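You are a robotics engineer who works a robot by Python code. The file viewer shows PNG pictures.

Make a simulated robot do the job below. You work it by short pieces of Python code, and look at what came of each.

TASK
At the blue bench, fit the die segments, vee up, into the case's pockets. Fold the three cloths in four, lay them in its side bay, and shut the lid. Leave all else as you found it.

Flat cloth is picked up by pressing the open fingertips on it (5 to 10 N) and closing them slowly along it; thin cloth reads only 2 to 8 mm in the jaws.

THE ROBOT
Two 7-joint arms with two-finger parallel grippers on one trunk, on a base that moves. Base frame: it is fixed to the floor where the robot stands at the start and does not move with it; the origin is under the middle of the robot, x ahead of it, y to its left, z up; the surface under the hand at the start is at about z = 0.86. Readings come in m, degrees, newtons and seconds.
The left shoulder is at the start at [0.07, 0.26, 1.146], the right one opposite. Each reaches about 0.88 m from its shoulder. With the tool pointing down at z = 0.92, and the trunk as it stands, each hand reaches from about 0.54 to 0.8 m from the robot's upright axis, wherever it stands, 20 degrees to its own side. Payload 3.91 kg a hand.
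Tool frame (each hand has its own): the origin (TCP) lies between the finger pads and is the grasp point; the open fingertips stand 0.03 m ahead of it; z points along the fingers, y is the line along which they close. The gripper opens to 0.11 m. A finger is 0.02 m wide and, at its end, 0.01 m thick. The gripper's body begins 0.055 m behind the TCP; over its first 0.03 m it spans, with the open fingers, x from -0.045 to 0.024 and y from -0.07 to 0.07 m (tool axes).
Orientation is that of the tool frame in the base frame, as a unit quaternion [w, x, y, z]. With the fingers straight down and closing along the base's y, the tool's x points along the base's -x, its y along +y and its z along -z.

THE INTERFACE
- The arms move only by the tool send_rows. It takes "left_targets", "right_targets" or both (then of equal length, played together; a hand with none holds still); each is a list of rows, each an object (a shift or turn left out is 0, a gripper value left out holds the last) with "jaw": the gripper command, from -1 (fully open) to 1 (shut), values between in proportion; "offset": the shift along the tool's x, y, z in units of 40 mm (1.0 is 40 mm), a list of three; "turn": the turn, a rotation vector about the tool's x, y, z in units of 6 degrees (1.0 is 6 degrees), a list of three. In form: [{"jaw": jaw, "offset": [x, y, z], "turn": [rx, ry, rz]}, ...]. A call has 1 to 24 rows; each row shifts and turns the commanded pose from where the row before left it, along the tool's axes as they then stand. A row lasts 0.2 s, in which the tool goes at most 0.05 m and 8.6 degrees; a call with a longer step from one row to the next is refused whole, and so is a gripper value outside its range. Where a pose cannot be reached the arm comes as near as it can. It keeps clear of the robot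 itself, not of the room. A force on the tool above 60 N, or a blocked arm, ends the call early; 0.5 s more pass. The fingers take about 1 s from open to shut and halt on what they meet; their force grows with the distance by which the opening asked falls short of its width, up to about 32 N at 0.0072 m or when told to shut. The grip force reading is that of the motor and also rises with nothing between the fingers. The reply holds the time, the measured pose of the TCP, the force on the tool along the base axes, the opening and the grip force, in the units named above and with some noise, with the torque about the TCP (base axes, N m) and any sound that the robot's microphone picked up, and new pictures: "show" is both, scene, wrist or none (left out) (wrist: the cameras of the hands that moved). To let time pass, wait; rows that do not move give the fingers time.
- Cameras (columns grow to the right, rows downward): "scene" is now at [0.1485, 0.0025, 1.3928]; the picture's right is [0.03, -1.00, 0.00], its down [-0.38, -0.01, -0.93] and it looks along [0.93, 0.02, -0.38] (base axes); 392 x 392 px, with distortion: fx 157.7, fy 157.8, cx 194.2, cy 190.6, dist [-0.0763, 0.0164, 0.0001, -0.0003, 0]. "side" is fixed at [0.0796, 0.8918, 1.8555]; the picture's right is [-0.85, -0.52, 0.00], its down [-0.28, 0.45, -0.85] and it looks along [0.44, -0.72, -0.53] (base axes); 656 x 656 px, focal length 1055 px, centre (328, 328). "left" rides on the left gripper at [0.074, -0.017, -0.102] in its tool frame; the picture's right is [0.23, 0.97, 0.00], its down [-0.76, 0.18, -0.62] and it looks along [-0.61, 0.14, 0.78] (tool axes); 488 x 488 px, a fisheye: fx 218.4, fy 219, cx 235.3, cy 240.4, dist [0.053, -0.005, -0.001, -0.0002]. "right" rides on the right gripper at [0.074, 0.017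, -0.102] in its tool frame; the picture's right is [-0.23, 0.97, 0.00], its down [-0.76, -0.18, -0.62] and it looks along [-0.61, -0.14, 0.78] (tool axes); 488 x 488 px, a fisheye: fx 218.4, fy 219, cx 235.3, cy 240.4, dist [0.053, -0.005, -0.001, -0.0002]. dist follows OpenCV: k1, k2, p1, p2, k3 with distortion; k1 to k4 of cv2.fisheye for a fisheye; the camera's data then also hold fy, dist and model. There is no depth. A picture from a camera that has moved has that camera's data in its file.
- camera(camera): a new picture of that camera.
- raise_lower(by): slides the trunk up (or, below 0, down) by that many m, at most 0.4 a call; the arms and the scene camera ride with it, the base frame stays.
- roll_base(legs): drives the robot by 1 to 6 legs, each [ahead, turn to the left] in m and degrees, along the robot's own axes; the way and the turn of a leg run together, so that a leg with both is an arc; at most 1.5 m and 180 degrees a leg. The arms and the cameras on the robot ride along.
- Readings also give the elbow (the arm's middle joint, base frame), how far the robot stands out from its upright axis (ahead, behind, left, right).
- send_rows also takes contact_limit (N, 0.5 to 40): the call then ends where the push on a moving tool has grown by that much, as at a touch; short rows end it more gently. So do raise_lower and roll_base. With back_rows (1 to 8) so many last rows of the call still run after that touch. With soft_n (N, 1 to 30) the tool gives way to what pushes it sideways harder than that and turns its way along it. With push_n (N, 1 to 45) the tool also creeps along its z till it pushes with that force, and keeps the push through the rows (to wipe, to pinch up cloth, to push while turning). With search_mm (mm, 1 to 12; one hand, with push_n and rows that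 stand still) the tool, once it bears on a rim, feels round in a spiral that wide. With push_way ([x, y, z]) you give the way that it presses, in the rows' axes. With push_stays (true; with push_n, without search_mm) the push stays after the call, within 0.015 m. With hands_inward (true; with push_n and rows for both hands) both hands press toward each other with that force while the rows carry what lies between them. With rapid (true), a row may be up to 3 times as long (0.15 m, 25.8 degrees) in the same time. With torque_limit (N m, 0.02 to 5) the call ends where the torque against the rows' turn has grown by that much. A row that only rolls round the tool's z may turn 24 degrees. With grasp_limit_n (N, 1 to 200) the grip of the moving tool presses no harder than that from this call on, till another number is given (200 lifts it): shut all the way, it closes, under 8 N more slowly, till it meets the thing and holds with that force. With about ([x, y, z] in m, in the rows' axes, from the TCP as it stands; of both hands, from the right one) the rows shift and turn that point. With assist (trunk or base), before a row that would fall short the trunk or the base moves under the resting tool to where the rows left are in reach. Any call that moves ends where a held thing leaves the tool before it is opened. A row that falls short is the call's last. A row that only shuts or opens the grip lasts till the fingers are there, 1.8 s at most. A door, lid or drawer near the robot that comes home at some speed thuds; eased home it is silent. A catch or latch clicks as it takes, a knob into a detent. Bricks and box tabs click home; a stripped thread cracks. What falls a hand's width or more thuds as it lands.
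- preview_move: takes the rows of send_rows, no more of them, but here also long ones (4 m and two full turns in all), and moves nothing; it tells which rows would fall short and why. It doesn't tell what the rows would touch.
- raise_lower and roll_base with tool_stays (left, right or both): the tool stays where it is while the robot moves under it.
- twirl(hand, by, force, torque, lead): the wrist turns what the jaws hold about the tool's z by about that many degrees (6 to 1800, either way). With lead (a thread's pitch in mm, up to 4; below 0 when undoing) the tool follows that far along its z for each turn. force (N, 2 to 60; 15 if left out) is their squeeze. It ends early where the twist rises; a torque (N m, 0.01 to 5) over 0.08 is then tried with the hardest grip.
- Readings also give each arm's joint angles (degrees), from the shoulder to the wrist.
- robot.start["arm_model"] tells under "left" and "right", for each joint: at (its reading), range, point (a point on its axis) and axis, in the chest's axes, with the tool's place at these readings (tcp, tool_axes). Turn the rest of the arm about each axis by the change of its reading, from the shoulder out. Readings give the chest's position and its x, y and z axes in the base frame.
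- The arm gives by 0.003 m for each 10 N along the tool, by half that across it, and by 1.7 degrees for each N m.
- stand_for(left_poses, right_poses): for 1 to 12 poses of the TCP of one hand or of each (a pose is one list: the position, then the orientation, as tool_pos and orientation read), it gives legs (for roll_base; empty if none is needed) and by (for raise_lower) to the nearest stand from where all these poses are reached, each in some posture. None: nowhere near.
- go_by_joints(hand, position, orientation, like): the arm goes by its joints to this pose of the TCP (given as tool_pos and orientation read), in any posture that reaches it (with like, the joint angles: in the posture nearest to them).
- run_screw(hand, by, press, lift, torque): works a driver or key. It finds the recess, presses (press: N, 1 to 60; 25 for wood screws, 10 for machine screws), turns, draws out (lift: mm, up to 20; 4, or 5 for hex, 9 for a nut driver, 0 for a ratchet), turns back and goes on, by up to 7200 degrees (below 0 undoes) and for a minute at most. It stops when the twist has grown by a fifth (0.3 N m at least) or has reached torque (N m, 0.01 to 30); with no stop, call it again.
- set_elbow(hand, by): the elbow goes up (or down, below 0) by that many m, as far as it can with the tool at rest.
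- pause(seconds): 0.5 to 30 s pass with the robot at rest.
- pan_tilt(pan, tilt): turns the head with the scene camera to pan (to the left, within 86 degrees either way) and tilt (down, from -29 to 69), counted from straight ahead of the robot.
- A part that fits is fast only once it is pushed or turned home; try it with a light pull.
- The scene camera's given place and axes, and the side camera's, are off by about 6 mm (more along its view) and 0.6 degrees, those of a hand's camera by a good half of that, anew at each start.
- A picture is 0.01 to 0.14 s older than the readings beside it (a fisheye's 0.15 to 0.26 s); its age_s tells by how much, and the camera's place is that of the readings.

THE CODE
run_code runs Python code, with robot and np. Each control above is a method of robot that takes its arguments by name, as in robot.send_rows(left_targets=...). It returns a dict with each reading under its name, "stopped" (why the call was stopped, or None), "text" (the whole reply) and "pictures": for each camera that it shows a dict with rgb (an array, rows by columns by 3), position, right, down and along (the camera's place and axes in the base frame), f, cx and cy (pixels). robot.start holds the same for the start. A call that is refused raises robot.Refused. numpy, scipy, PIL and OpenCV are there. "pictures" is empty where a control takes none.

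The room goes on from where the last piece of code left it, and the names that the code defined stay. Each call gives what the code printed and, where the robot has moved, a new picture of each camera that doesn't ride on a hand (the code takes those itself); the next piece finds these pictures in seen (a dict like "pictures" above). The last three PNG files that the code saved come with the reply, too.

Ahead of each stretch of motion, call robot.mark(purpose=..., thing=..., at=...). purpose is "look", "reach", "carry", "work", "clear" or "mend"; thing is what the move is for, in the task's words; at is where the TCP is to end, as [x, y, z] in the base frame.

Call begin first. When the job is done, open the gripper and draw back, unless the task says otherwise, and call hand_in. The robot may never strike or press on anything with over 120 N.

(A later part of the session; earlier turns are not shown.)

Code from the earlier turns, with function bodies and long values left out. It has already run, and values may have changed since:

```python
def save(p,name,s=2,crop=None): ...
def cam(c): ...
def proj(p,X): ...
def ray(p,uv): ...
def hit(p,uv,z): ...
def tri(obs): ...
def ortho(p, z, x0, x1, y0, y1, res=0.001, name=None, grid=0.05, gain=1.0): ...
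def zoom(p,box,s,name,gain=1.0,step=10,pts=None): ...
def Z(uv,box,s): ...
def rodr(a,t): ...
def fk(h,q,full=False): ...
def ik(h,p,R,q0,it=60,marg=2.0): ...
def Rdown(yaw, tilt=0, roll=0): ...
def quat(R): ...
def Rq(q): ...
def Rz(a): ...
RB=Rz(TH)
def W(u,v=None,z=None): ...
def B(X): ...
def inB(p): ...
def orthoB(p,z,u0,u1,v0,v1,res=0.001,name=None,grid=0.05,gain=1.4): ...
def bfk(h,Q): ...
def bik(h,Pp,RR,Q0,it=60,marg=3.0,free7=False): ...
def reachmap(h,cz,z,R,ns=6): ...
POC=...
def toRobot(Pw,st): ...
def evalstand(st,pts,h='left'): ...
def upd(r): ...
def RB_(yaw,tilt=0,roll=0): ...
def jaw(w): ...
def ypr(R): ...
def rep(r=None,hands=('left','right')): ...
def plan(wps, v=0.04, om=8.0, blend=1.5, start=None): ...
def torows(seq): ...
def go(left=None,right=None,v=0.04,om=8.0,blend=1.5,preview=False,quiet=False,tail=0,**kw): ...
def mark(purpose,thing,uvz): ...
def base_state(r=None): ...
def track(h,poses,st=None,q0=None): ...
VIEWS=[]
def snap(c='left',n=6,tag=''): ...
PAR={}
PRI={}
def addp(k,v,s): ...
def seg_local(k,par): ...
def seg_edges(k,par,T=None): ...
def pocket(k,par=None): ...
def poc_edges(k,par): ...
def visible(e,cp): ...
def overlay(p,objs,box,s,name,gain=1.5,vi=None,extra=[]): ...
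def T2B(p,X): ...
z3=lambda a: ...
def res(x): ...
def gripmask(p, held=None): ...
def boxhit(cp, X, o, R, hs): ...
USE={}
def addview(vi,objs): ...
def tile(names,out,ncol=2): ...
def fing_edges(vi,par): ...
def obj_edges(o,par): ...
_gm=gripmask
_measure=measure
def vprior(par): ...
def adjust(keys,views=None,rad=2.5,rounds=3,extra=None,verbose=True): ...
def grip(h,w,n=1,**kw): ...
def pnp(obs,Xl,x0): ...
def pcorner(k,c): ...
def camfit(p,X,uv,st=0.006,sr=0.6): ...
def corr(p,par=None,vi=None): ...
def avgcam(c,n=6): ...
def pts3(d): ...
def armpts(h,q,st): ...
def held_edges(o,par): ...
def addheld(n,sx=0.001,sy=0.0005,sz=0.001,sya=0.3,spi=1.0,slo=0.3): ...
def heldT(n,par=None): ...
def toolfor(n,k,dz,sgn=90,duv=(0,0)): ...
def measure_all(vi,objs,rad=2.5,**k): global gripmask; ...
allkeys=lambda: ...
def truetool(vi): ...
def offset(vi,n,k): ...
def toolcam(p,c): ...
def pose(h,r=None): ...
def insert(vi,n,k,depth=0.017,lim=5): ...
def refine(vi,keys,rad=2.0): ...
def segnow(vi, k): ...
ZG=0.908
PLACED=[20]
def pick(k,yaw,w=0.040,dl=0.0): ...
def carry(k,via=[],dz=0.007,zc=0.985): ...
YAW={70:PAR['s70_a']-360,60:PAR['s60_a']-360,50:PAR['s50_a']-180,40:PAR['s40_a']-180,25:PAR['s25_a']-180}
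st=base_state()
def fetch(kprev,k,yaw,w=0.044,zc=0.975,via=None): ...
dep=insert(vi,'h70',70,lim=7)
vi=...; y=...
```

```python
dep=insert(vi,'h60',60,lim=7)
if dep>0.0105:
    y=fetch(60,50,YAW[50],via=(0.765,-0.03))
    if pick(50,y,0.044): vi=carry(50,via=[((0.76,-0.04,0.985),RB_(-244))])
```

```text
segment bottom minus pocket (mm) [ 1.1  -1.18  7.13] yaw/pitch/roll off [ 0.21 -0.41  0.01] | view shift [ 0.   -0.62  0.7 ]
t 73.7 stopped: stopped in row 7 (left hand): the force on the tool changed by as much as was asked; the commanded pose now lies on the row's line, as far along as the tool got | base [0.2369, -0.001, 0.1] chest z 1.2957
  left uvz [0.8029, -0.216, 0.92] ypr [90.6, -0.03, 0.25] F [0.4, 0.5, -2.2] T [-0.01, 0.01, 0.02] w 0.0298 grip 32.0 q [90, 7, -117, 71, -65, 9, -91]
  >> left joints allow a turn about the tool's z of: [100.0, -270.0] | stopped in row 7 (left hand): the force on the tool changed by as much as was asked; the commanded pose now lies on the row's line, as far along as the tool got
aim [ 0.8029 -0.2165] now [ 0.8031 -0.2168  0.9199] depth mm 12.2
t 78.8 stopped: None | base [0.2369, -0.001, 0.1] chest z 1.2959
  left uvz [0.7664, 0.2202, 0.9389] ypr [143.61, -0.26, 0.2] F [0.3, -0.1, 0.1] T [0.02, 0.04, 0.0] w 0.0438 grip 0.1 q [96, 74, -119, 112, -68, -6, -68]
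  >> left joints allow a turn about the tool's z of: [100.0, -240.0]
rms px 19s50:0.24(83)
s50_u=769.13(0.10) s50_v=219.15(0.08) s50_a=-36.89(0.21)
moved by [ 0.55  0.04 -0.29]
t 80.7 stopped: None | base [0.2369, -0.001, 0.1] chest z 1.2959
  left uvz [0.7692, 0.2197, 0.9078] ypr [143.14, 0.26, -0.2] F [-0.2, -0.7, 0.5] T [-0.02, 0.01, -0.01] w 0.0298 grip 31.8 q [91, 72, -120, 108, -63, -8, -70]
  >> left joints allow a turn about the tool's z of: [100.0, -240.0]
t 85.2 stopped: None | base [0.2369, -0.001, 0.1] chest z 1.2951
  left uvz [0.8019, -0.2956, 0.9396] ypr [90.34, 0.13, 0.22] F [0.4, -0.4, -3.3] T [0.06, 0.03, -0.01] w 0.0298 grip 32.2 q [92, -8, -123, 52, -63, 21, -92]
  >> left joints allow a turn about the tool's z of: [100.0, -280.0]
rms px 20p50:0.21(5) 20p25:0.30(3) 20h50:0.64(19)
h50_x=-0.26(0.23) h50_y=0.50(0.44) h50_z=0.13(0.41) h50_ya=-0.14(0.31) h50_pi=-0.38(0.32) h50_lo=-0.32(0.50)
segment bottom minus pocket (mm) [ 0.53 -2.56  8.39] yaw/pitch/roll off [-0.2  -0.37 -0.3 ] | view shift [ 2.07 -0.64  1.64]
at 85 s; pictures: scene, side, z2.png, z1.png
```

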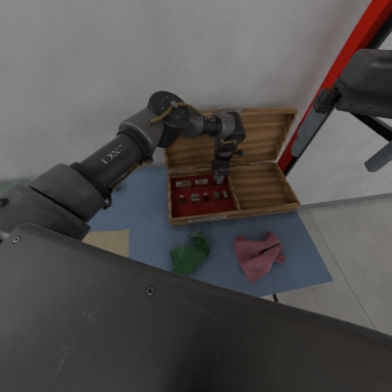

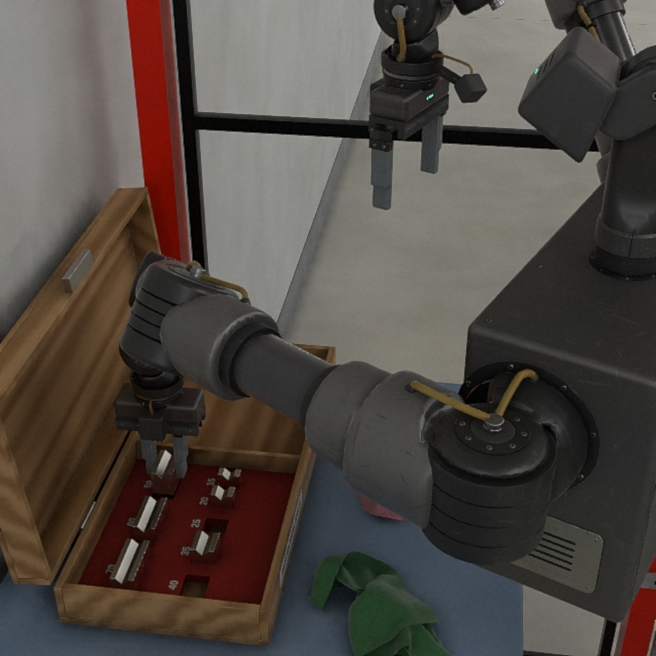

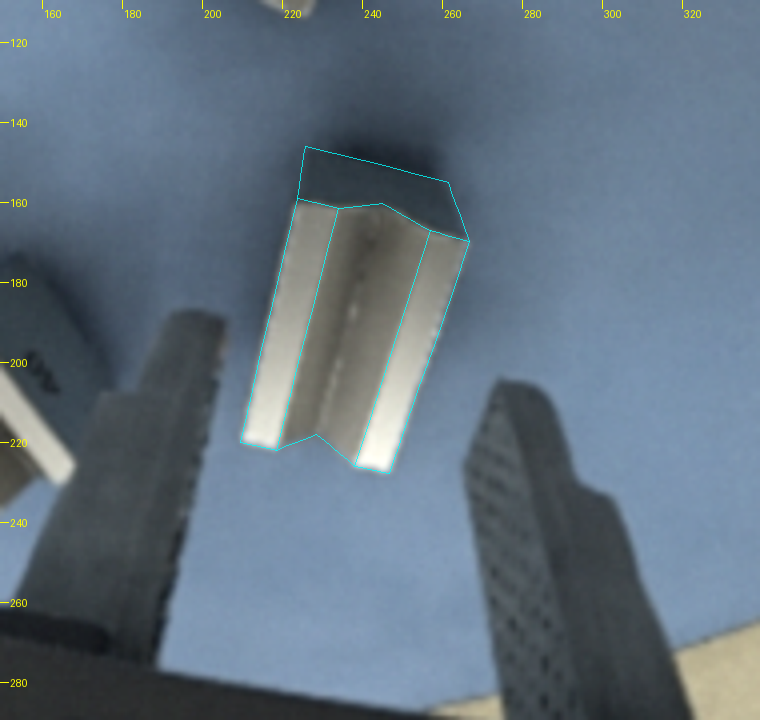

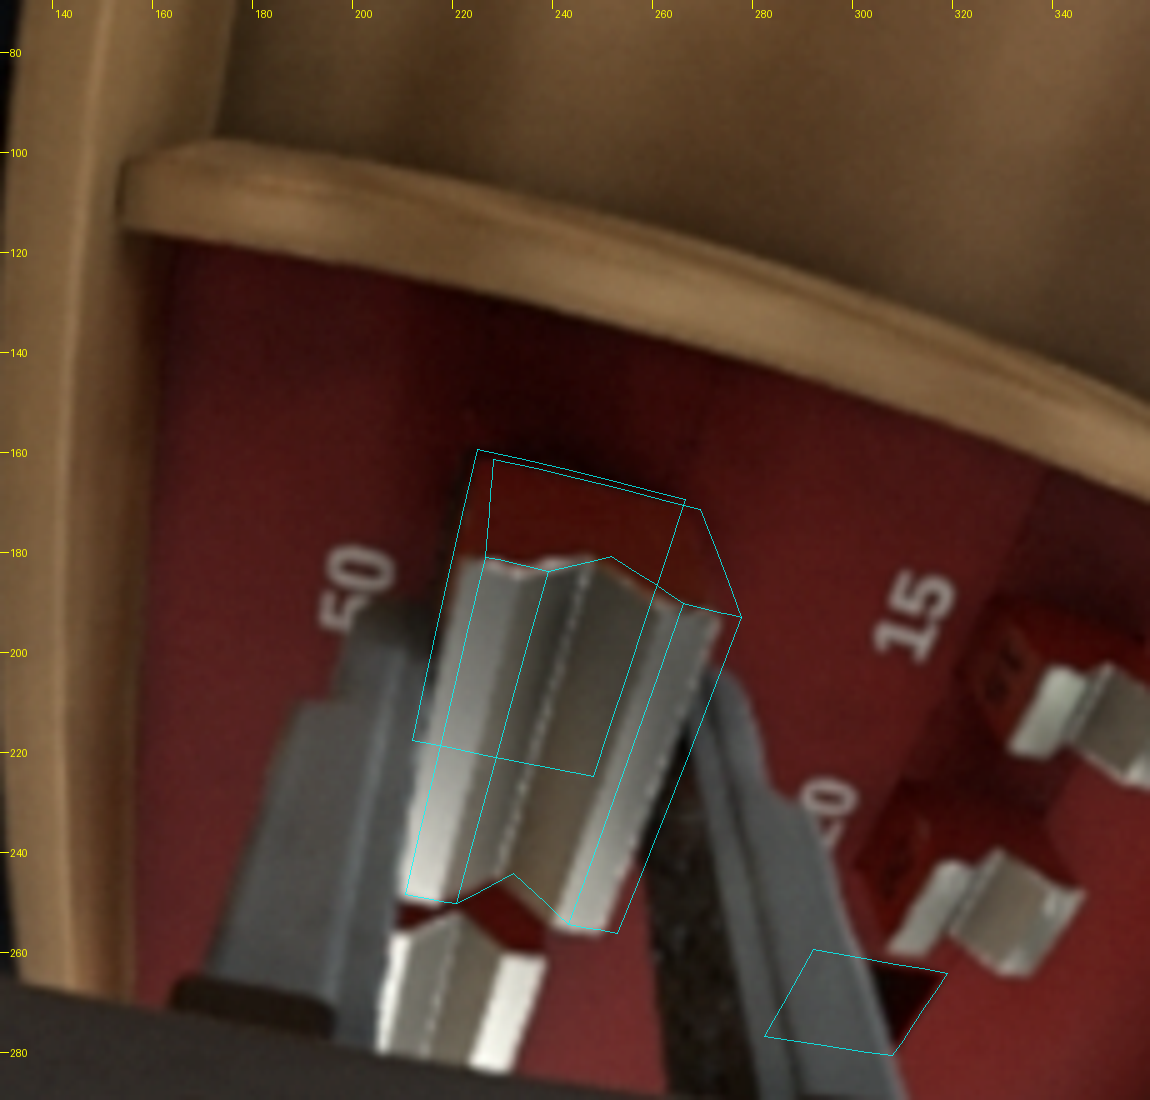

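```python
def measure_all(vi,objs,rad=2.5,**k):
    global gripmask
    p=VIEWS[vi]; p['occ']=[]
    for o in objs:
        if o[0]=='h':
            t,R=heldT(o[2]); tp,tR=truetool(vi); Rw=tR@R; p['occ'].append((tR@t+tp+Rw@[0,0,0.0175],Rw,np.array([o[1]/2000+0.0008,0.0165,0.0183]),o))
    for kk in p.get('placed',[]): p['occ'].append((pocket(kk)+[0,0,0.0025],Rz(90+PAR['ca']),np.array([kk/2000+0.0015,0.0165,0.019]),('q',kk)))
    a=_measure(vi,[o for o in objs if o[0] in 'spq'],rad,**k)
    a=[m for m in a if m[0][0]!='q' or min(e[2] for e in obj_edges(m[0],PAR)[m[1]][:2])>0.895]
    gripmask=lambda p:np.zeros(p['rgb'].shape[:2],np.uint8)
    vk=[x for x in PAR if x.startswith('v%d_'%vi)]; old=[PAR[x] for x in vk]; PAR.update({x:0.0 for x in vk}); p['occ']=[]
    try:
        b=_measure(vi,[o for o in objs if o[0] in 'fh'],rad,**k)
        keep=[]; q=corr(p); tp,tR=p['tool']
        for m in b:
            if m[0][0]=='h':
                e=obj_edges(m[0],PAR)[m[1]]; X=e[0]+(e[1]-e[0])*m[2]; w=p['w']/2
                if any(boxhit(q['position'],X,T2B(p,(0,s*(w+0.006),-0.012)),RB.T@tR,np.array([0.011,0.0075,0.043])) or boxhit(q['position'],X+(X-q['position'])*0.06,T2B(p,(0,s*(w+0.006),-0.012)),RB.T@tR,np.array([0.011,0.0065,0.043])) for s in(1,-1)): continue
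            keep.append(m)
    finally: gripmask=_gm; PAR.update(zip(vk,old))
    return a+keep
measure=measure_all
addp('zf',0.8715,0.0015)
for k in POC: addp('q%d_u'%k,0,0.0004); addp('q%d_v'%k,0,0.0004)
_oe=obj_edges
def obj_edges(o,par):
    if o[0]=='q':
        c=pocket(o[1],par)+[par['q%d_u'%o[1]],par['q%d_v'%o[1]],0]; c[2]=par['zf']; return seg_edges(o[1],par,(c,Rz(90+par['ca'])))
    return _oe(o,par)
def overlay(p,objs,box,s,name,gain=1.5,vi=None,extra=[]):
    lines=[]
    for o in objs:
        q=corr(p,vi=None if o[0] in 'fh' else vi)
        for e in obj_edges(o,PAR):
            if visible(e,q['position']): lines.append(proj(q,np.linspace(e[0],e[1],6)))
    zoom(p,box,s,name,gain,20,lines+[proj(q,x) for x in extra])
for j in (12,14,16,18,20): USE[j]=USE[j]+[('q',k) for k in VIEWS[j]['placed']]
for x in PAR:
    if x.startswith(('v20_','h50_')): PAR[x]=0.0
vs=[12,14,16,18,20]
adjust(['zf']+[x for x in PAR if x[0]=='q' or x.startswith(tuple('v%d_'%j for j in vs)) or x.startswith(('h15','h35','h70','h60','h50'))],views=vs,rad=2.5,rounds=4)
for j,k in zip(vs,(15,35,70,60,50)): offset(j,'h%d'%k,k)
overlay(VIEWS[20],USE[20],(170,130,390,290),6,'z1',gain=1.9,vi=20)
```

```text
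rms px 12p60:0.11(10) 12p50:0.14(40) 12p15:0.24(8) 12h15:0.30(34) 12q20:0.27(17) 14p70:0.17(37) 14p60:0.14(58) 14p50:0.32(10) 14p40:0.14(4) 14p35:0.47(10) 14p25:0.22(38) 14h35:0.25(61) 14q20:0.15(50) 14q15:0.21(8) 16p70:0.17(10) 16p60:0.26(67) 16p40:0.13(29) 16p25:0.13(31) 16h70:0.22(97) 16q20:0.58(5) 16q35:0.33(54) 18p60:0.34(10) 18p50:0.23(58) 18p25:0.10(25) 18h60:0.21(87) 18q20:0.37(34) 18q15:0.34(28) 18q35:0.19(20) 18q70:0.18(2) 20p50:0.16(9) 20p25:0.24(3) 20h50:0.24(76) 20q20:0.31(25) 20q15:0.33(28) 20q60:0.22(2)
zf=873.34(0.17) h15_x=0.44(0.27) h15_y=0.04(0.15) h15_z=0.27(0.43) h15_ya=0.02(0.27) h15_pi=0.03(0.24) h15_lo=-0.08(0.24) h35_x=-0.35(0.22) h35_y=0.07(0.15) h35_z=0.21(0.33) h35_ya=-0.01(0.21) h35_pi=-0.17(0.25) h35_lo=-0.13(0.24) h70_x=-0.02(0.15) h70_y=0.05(0.14) h70_z=0.28(0.26) h70_ya=0.04(0.10) h70_pi=-0.34(0.21) h70_lo=-0.17(0.24) h60_x=0.34(0.20) h60_y=0.11(0.16) h60_z=0.11(0.26) h60_ya=0.00(0.13) h60_pi=-0.55(0.26) h60_lo=-0.15(0.26) h50_x=-0.23(0.21) h50_y=0.03(0.14) h50_z=0.32(0.29) h50_ya=-0.08(0.15) h50_pi=-0.34(0.25) h50_lo=-0.12(0.23) q70_u=0.16(0.35) q70_v=0.03(0.33) q60_u=0.03(0.37) q60_v=0.21(0.38) q50_u=0.00(0.40) q50_v=-0.00(0.40) q40_u=0.00(0.40) q40_v=0.00(0.40) q35_u=-0.62(0.16) q35_v=0.26(0.15) q25_u=0.00(0.40) q25_v=0.00(0.40) q20_u=-0.46(0.10) q20_v=0.45(0.09) q15_u=-0.80(0.14) q15_v=0.82(0.12)
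segment bottom minus pocket (mm) [-1.58 -2.37  7.96] yaw/pitch/roll off [-0.4   0.09 -0.29] | view shift [-0.48 -1.22  1.17]
segment bottom minus pocket (mm) [-0.44 -1.23  8.45] yaw/pitch/roll off [ 0.08  0.07 -0.14] | view shift [ 0.17 -0.24  1.6 ]
segment bottom minus pocket (mm) [-0.46 -0.52  7.57] yaw/pitch/roll off [-0.03 -0.24 -0.01] | view shift [-0.15 -0.3   0.85]
segment bottom minus pocket (mm) [ 1.09 -1.13  7.04] yaw/pitch/roll off [ 0.18 -0.43  0.03] | view shift [ 0.01 -0.59  0.63]
segment bottom minus pocket (mm) [-1.41 -1.28  6.62] yaw/pitch/roll off [-0.15 -0.32 -0.08] | view shift [-0.33  0.62 -0.33]
at 85 s; pictures: z1.png
```

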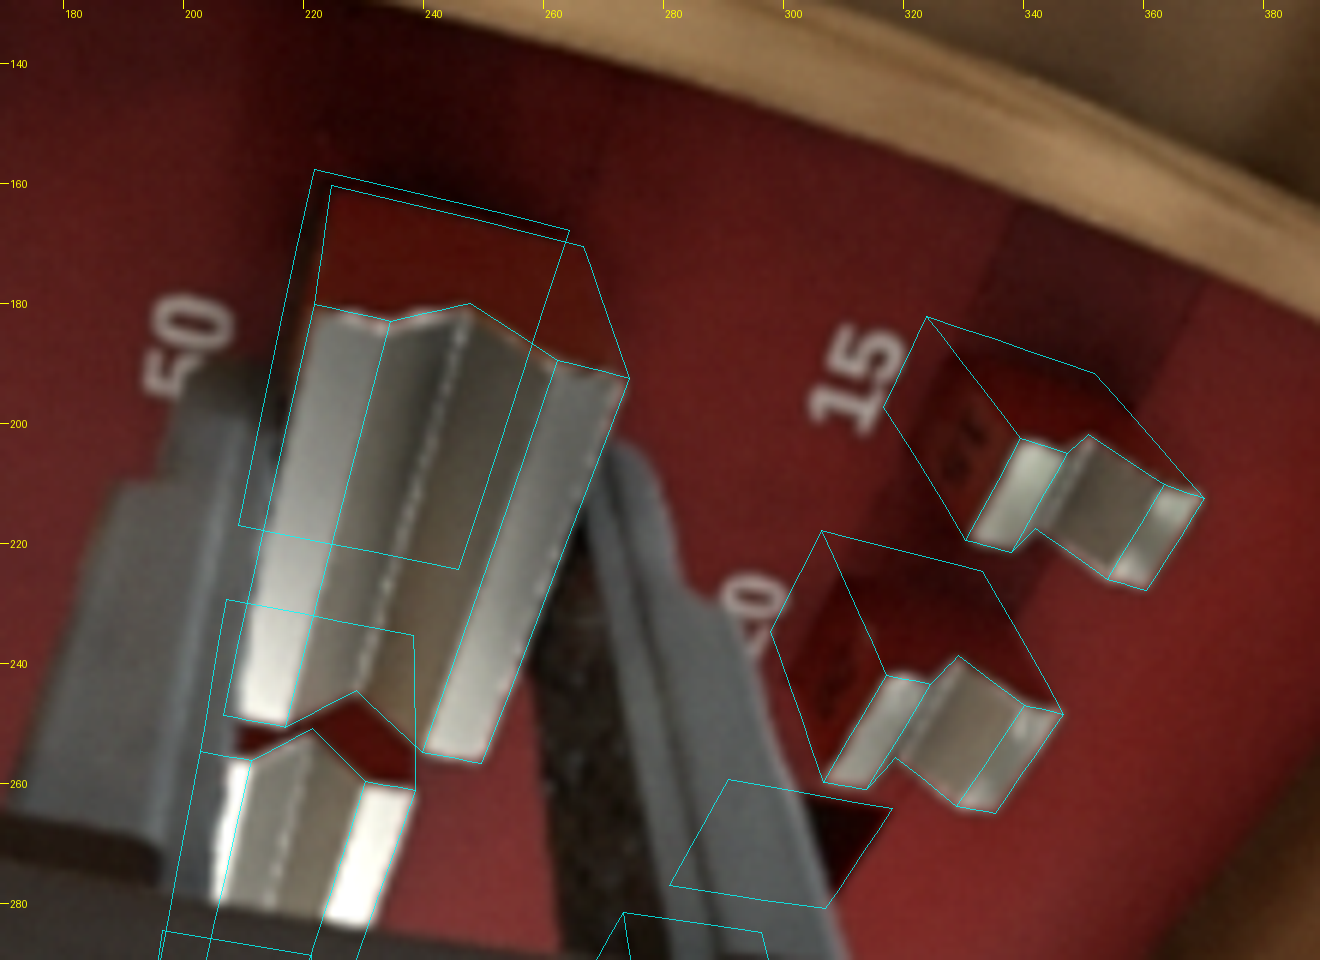

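```python
def insert(vi,n,k,depth=0.017,lim=5,tweak=(0,0)):
    o,Rw=offset(vi,n,k); p,R=pose('left'); pB=B(p); d=pocket(k)-o
    Dr=Rz(90+PAR['ca'])@Rw.T; Rn=RB@Dr@RB.T@R
    pc=o+Dr@(pB-o)+[d[0]+tweak[0],d[1]+tweak[1],0]
    z0=pc[2]+d[2]
    seq=plan({'left':[((pc[0],pc[1],z0+0.004),Rn,None,0.0025),((pc[0],pc[1],z0-depth),Rn,None,0.0045)]},blend=0)['left']
    r=upd(robot.send_rows(left_targets=torows(seq),contact_limit=lim)); rep(hands=['left'])
    p2,_=pose('left'); print('aim',pc[:2].round(4),'now',B(p2).round(4),'depth mm',round((z0-B(p2)[2])*1000,1)); return z0-B(p2)[2]
def carry(k,via=[],dz=0.007,zc=0.985):
    n='h%d'%k; p,R=pose('left'); pB=B(p); ph,Rh=toolfor(n,k,dz)
    mark('carry','die segment %d'%k,ph-[0,0,dz+0.013])
    r=go(left=[((pB[0],pB[1],0.955),None,None,0.025),((pB[0],pB[1],zc),None)]+via+[((ph[0],ph[1],zc),Rh),(ph,Rh,None,0.02)],v=0.04)
    V=snap('left',8,'hover p%d'%k); vi=len(VIEWS)-1; V['placed']=list(PLACED)
    addview(vi,[('p',j) for j in POC if j not in PLACED]+[('q',j) for j in PLACED]+[('h',k,n,vi)])
    for a in 'xyz': PRI['v%d_t%s'%(vi,a)]=(0,0.0006)
    if r['left_gripper_width']<0.02: print('LOST'); return vi
    refine(vi,[n+'_'+a for a in ['x','y','z','ya','pi','lo']]+['q%d_%s'%(j,a) for j in PLACED for a in 'uv'],rad=2.5); offset(vi,n,k)
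    overlay(V,USE[vi],(130,70,360,290),5,'z1',gain=1.7,vi=vi); return vi
dep=insert(20,'h50',50,lim=7,tweak=(0,0.0002))
if dep>0.0105:
    y=fetch(50,40,YAW[40],via=(0.755,-0.04))
    if pick(40,y,0.044): vi=carry(40)
```

```text
segment bottom minus pocket (mm) [-1.41 -1.28  6.62] yaw/pitch/roll off [-0.15 -0.32 -0.08] | view shift [-0.33  0.62 -0.33]
t 87.4 stopped: stopped in row 7 (left hand): the force on the tool changed by as much as was asked; the commanded pose now lies on the row's line, as far along as the tool got | base [0.2369, -0.001, 0.1] chest z 1.2951
  left uvz [0.8036, -0.2934, 0.92] ypr [90.34, -0.19, -0.13] F [0.1, -0.7, -2.3] T [0.1, 0.01, 0.0] w 0.0298 grip 31.8 q [89, -8, -124, 50, -62, 20, -93]
  >> left joints allow a turn about the tool's z of: [100.0, -290.0] | stopped in row 7 (left hand): the force on the tool changed by as much as was asked; the commanded pose now lies on the row's line, as far along as the tool got
aim [ 0.8036 -0.2947] now [ 0.8038 -0.2942  0.9199] depth mm 12.9
t 92.4 stopped: None | base [0.2369, -0.001, 0.1] chest z 1.2962
  left uvz [0.7824, 0.2965, 0.9403] ypr [-176.85, 0.45, -0.1] F [0.6, -0.3, -0.3] T [0.04, 0.09, 0.0] w 0.0438 grip 0.0 q [96, 80, -116, 102, -70, -3, -44]
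  >> left joints allow a turn about the tool's z of: [130.0, -210.0]
rms px 21s40:0.32(59)
s40_u=782.78(0.15) s40_v=294.68(0.08) s40_a=2.88(0.36)
moved by [-0.04 -0.42 -0.31]
t 94.3 stopped: None | base [0.2369, -0.001, 0.1] chest z 1.2962
  left uvz [0.7831, 0.2948, 0.9079] ypr [-176.85, -0.0, 0.0] F [0.4, 1.7, 0.8] T [-0.04, 0.04, 0.0] w 0.0298 grip 31.8 q [90, 79, -118, 100, -63, -4, -45]
  >> left joints allow a turn about the tool's z of: [130.0, -210.0]
t 98.4 stopped: None | base [0.2369, -0.001, 0.1] chest z 1.2966
  left uvz [0.7162, -0.1148, 0.9404] ypr [90.18, 0.1, 0.06] F [0.8, -0.4, -3.0] T [0.06, 0.09, -0.01] w 0.0298 grip 31.8 q [92, 23, -113, 109, -69, -5, -73]
  >> left joints allow a turn about the tool's z of: [100.0, -240.0]
rms px 22p40:0.48(14) 22p25:0.08(42) 22q35:0.17(73) 22q70:0.39(105) 22q60:0.39(9) 22h40:0.31(67)
h40_x=-0.02(0.22) h40_y=-0.02(0.16) h40_z=0.34(0.34) h40_ya=0.05(0.19) h40_pi=-0.20(0.25) h40_lo=-0.25(0.26) q20_u=0.00(0.40) q20_v=0.00(0.40) q15_u=-0.00(0.40) q15_v=-0.00(0.40) q35_u=-0.46(0.12) q35_v=0.17(0.13) q70_u=-0.38(0.19) q70_v=0.50(0.20) q60_u=-0.02(0.40) q60_v=0.71(0.19) q50_u=-0.00(0.40) q50_v=-0.00(0.40)
segment bottom minus pocket (mm) [-1.27 -0.76  7.8 ] yaw/pitch/roll off [-0.2  -0.18 -0.24] | view shift [-0.89  0.17  0.15]
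at 98 s; pictures: scene, side, z2.png, z1.png
```

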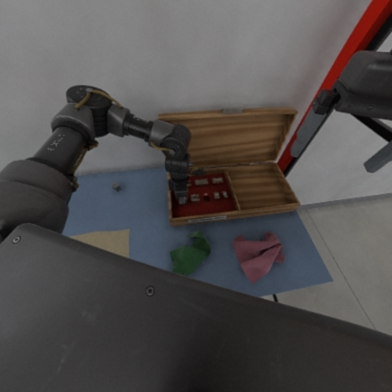

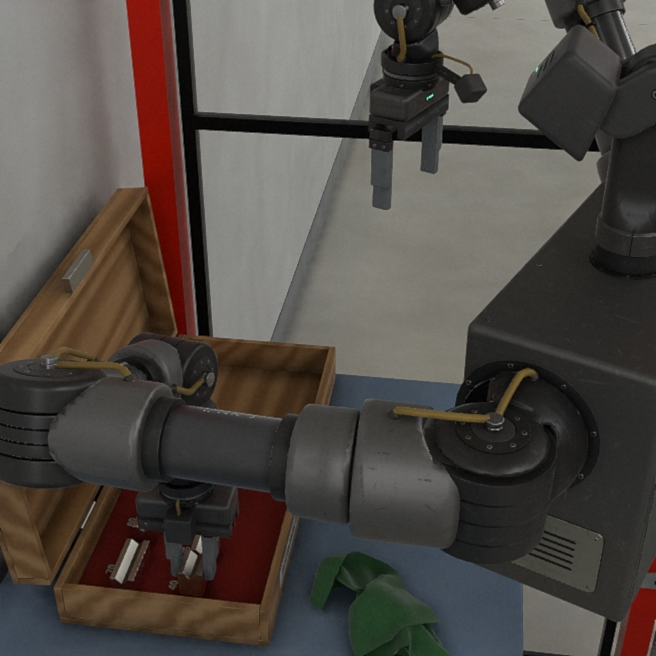

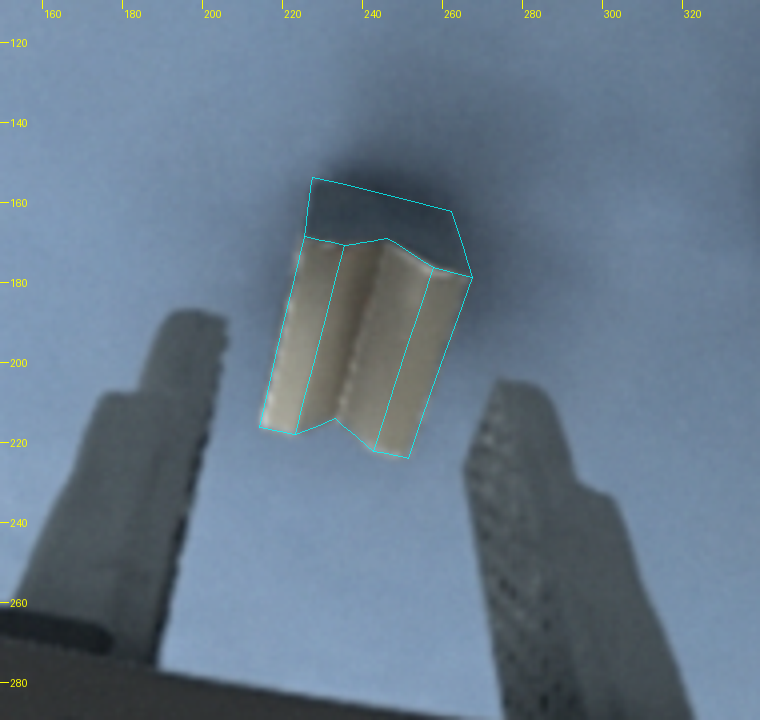

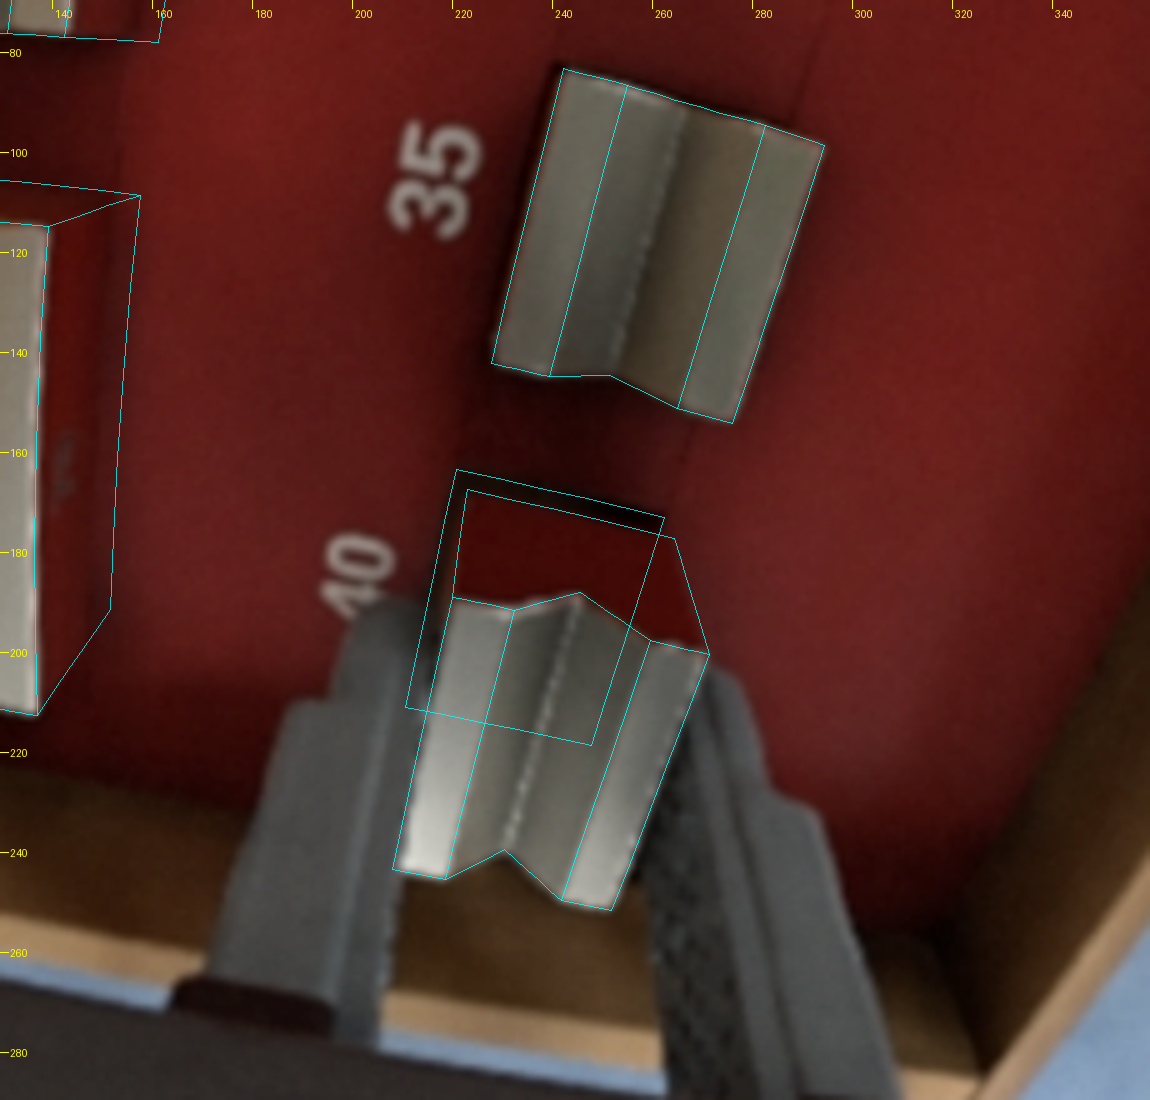

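```python
dep=insert(vi,'h40',40,lim=6)
if dep>0.0105:
    y=fetch(40,25,YAW[25])
    if pick(25,y,0.044): vi=carry(25)
```

```text
segment bottom minus pocket (mm) [-1.27 -0.76  7.8 ] yaw/pitch/roll off [-0.2  -0.18 -0.24] | view shift [-0.89  0.17  0.15]
t 100.4 stopped: stopped in row 7 (left hand): the force on the tool changed by as much as was asked; the commanded pose now lies on the row's line, as far along as the tool got | base [0.2369, -0.001, 0.1] chest z 1.2965
  left uvz [0.7176, -0.114, 0.9199] ypr [90.5, -0.13, 0.19] F [0.4, 0.0, -2.3] T [0.04, 0.02, 0.0] w 0.0298 grip 32.1 q [89, 23, -113, 107, -67, -7, -75]
  >> left joints allow a turn about the tool's z of: [100.0, -250.0] | stopped in row 7 (left hand): the force on the tool changed by as much as was asked; the commanded pose now lies on the row's line, as far along as the tool got
aim [ 0.7179 -0.1148] now [ 0.7179 -0.1149  0.92  ] depth mm 12.5
t 104.3 stopped: None | base [0.2369, -0.001, 0.1] chest z 1.296
  left uvz [0.8433, 0.206, 0.9398] ypr [128.9, 0.22, 0.53] F [0.8, 0.2, -0.2] T [-0.02, 0.12, 0.0] w 0.0438 grip 0.1 q [95, 64, -118, 94, -67, 1, -90]
  >> left joints allow a turn about the tool's z of: [90.0, -260.0]
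rms px 23s25:0.17(53)
s25_u=843.29(0.10) s25_v=202.98(0.11) s25_a=-50.73(0.48)
moved by [ 0.21 -0.7   0.23]
t 106.1 stopped: None | base [0.2369, -0.001, 0.1] chest z 1.296
  left uvz [0.8439, 0.2031, 0.9074] ypr [129.37, 0.06, -0.22] F [0.5, 0.6, 0.3] T [-0.06, 0.07, 0.0] w 0.0297 grip 31.4 q [90, 63, -118, 92, -62, -1, -89]
  >> left joints allow a turn about the tool's z of: [90.0, -260.0]
t 110.1 stopped: None | base [0.2369, -0.001, 0.1] chest z 1.2963
  left uvz [0.7166, -0.2273, 0.9395] ypr [90.34, -0.1, -0.06] F [0.4, -0.4, -1.7] T [0.05, 0.06, 0.0] w 0.0297 grip 31.6 q [93, 6, -114, 90, -66, 2, -73]
  >> left joints allow a turn about the tool's z of: [110.0, -250.0]
rms px 24p25:0.24(9) 24q20:0.20(46) 24q15:0.17(41) 24q35:0.19(11) 24q60:0.40(79) 24q50:0.35(94) 24h25:0.27(47)
h25_x=0.03(0.28) h25_y=-0.01(0.14) h25_z=0.28(0.40) h25_ya=-0.01(0.25) h25_pi=-0.10(0.26) h25_lo=-0.13(0.24) q20_u=-0.03(0.21) q20_v=0.27(0.22) q15_u=-0.38(0.23) q15_v=0.97(0.24) q35_u=0.04(0.25) q35_v=-0.36(0.37) q70_u=-0.00(0.40) q70_v=0.00(0.40) q60_u=-0.00(0.23) q60_v=0.11(0.24) q50_u=0.19(0.22) q50_v=0.41(0.25) q40_u=-0.00(0.40) q40_v=0.00(0.40)
segment bottom minus pocket (mm) [-0.24 -1.01  8.75] yaw/pitch/roll off [-0.1   0.09 -0.34] | view shift [ 0.45 -0.21  1.47]
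at 110 s; pictures: scene, side, z2.png, z1.png
```

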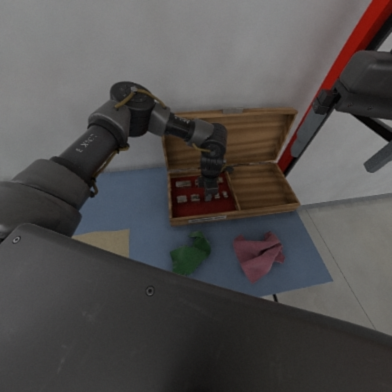

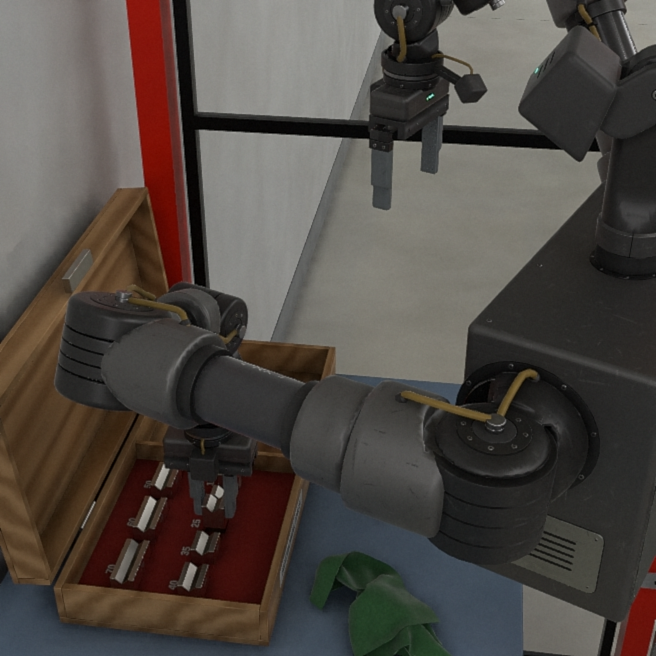

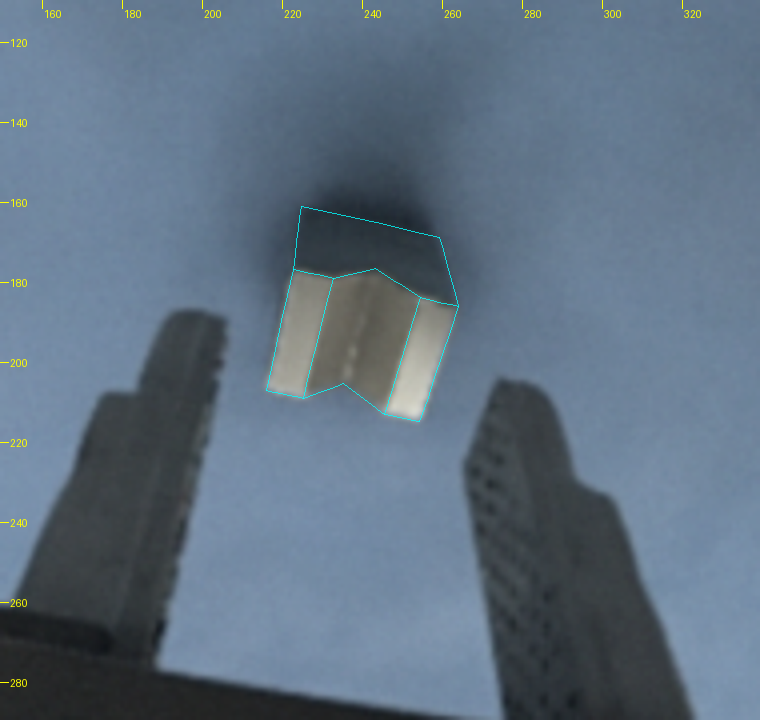

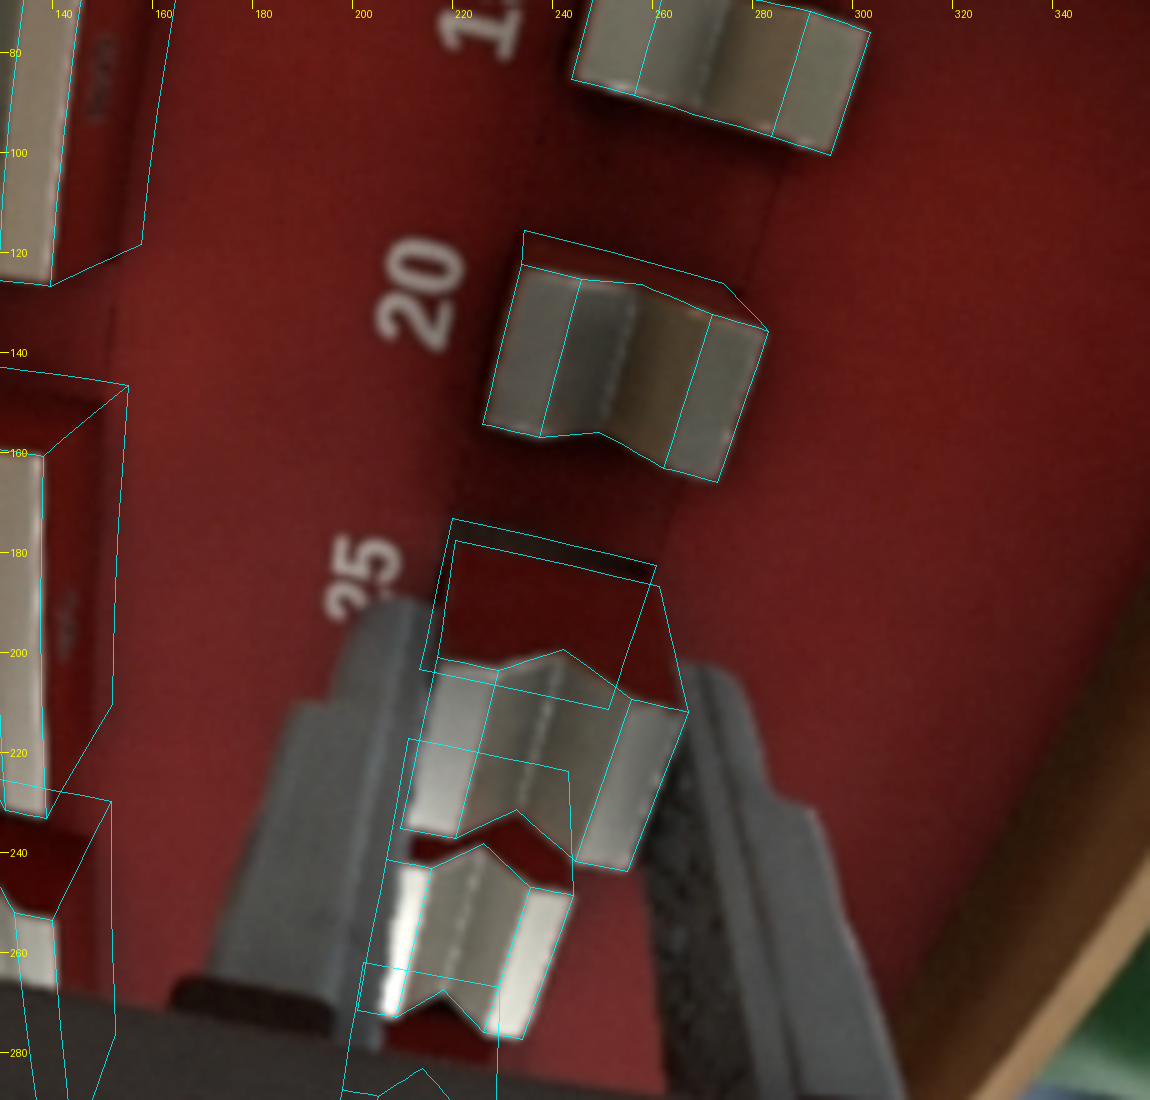

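```python
dep=insert(vi,'h25',25,lim=5)
if dep>0.0105:
    p,R=pose('left'); pB=B(p)
    mark('clear','die segment 25',(pB[0],pB[1],0.98))
    grip('left',0.044); PLACED.append(25)
    V=snap('left',8,'released 25')
    zoom(V,(0,0,488,330),3,'z1',1.5,20)
```

```text
segment bottom minus pocket (mm) [-0.24 -1.01  8.75] yaw/pitch/roll off [-0.1   0.09 -0.34] | view shift [ 0.45 -0.21  1.47]
t 111.6 stopped: stopped in row 5 (left hand): the force on the tool changed by as much as was asked; the commanded pose now lies on the row's line, as far along as the tool got | base [0.237, -0.001, 0.1] chest z 1.2962
  left uvz [0.7175, -0.2262, 0.9317] ypr [90.34, -0.09, 0.35] F [2.0, -0.8, -1.4] T [-0.01, -0.09, -0.02] w 0.0297 grip 32.3 q [92, 6, -115, 89, -65, 2, -74]
  >> left joints allow a turn about the tool's z of: [110.0, -250.0] | stopped in row 5 (left hand): the force on the tool changed by as much as was asked; the commanded pose now lies on the row's line, as far along as the tool got
aim [ 0.7172 -0.2272] now [ 0.7177 -0.2271  0.9316] depth mm -1.0
at 112 s; pictures: scene, side
```

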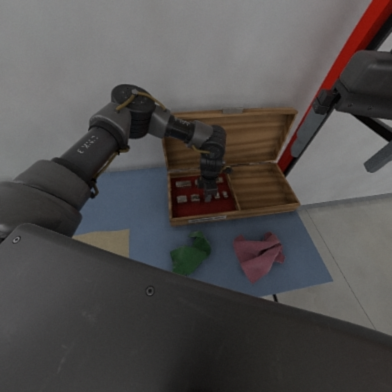

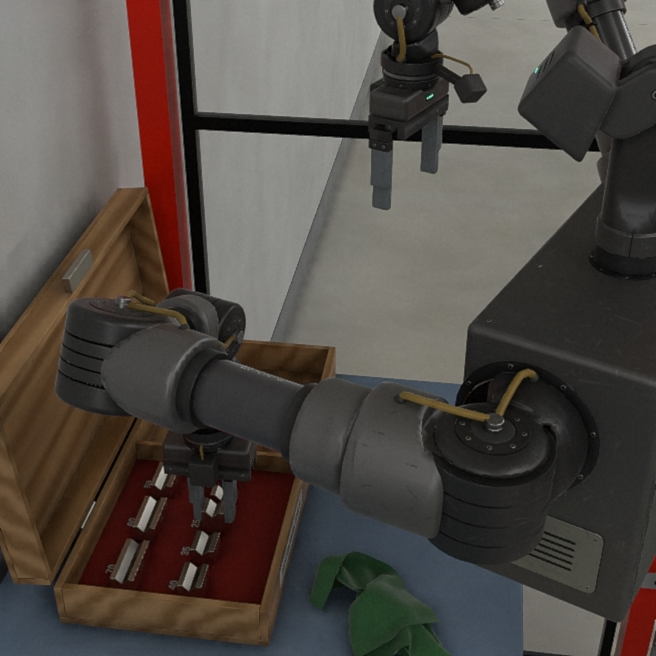

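```python
V=snap('left',10,'rim p25'); vj=len(VIEWS)-1; V['placed']=list(PLACED)
addview(vj,[('p',25)]+[('q',j) for j in PLACED]+[('h',25,'h25',vj)])
for a in 'xyz': PRI['v%d_t%s'%(vj,a)]=(0,0.0006)
refine(vj,['h25_'+a for a in ['x','y','z','ya','pi','lo']],rad=2.0); offset(vj,'h25',25)
zoom(V,(195,160,285,250),8,'a',2.6,10); overlay(V,[('p',25),('h',25,'h25',vj)],(195,160,285,250),8,'b',gain=2.6,vi=vj); tile(['a','b'],'z1')
```

```text
rms px 25p25:0.56(8) 25q20:0.24(50) 25q15:0.19(45) 25q35:0.28(9) 25q60:0.46(82) 25q50:0.37(97) 25h25:0.25(46)
h25_x=0.41(0.31) h25_y=0.04(0.14) h25_z=0.09(0.34) h25_ya=-0.05(0.26) h25_pi=-0.45(0.42) h25_lo=-0.12(0.24)
segment bottom minus pocket (mm) [-0.04  0.41 -0.78] yaw/pitch/roll off [-0.15 -0.25  0.05] | view shift [-0.   -0.21 -0.06]
at 112 s; pictures: z1.png
```

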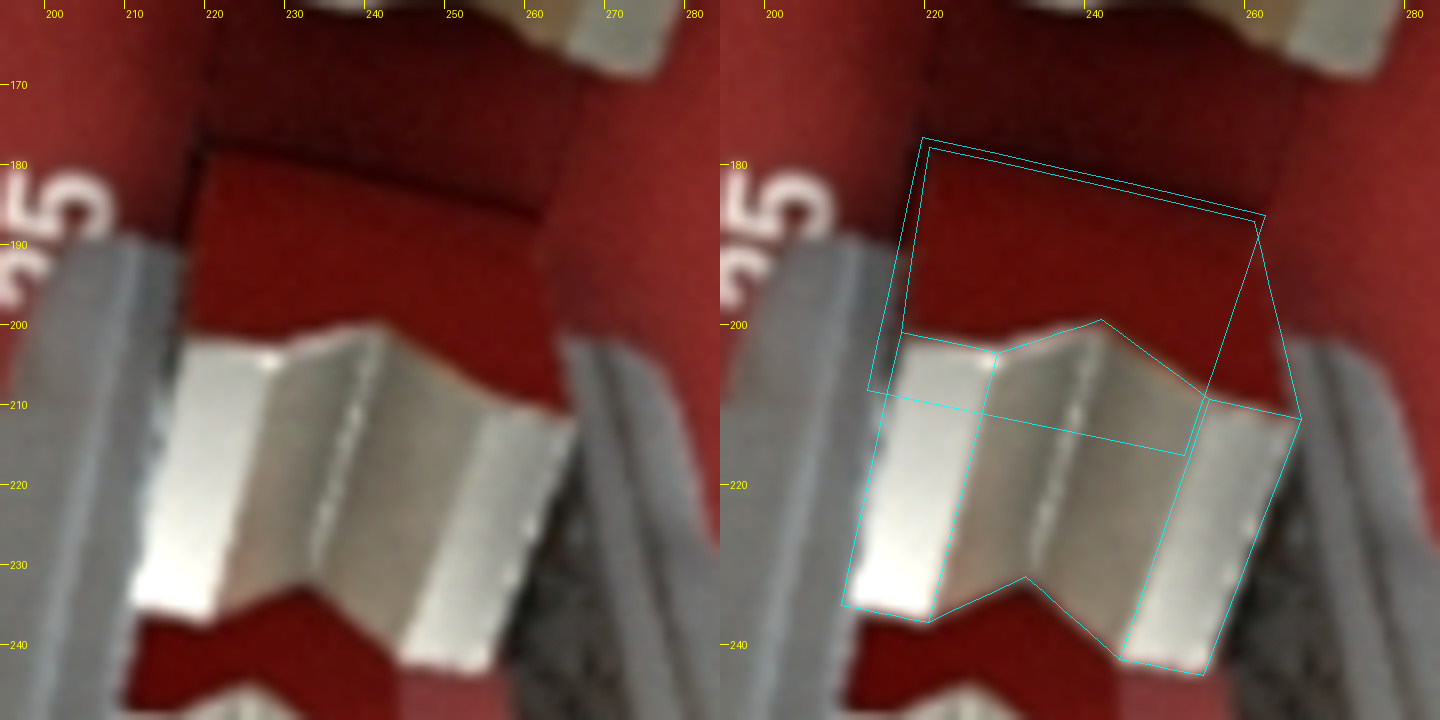

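```python
p,R=pose('left'); pB=B(p)
seq=plan({'left':[(pB+[0.0006,-0.0002,-0.0012],None,None,0.0015),(pB+[0.0006,-0.0002,-0.015],None,None,0.0035)]},blend=0)['left']
r=upd(robot.send_rows(left_targets=torows(seq),contact_limit=6)); rep(hands=['left'])
p2=B(pose('left')[0]); print(p2)
if p2[2]<0.9212:
    mark('clear','die segment 25',(p2[0],p2[1],0.98))
    grip('left',0.044); PLACED.append(25)
    V=snap('left',8,'released 25')
    zoom(V,(0,0,488,330),3,'z1',1.5,20)
```

```text
t 113.6 stopped: stopped in row 5 (left hand): the force on the tool changed by as much as was asked; the commanded pose now lies on the row's line, as far along as the tool got | base [0.2369, -0.001, 0.1] chest z 1.2962
  left uvz [0.7176, -0.2263, 0.9195] ypr [90.34, 0.0, 0.41] F [-0.1, -0.3, 0.1] T [0.11, -0.05, 0.01] w 0.0297 grip 32.3 q [90, 6, -116, 88, -64, 2, -75]
  >> left joints allow a turn about the tool's z of: [110.0, -250.0] | stopped in row 5 (left hand): the force on the tool changed by as much as was asked; the commanded pose now lies on the row's line, as far along as the tool got
[ 0.71779154 -0.22724034  0.91956536]
at 114 s; pictures: scene, side, z1.png
```

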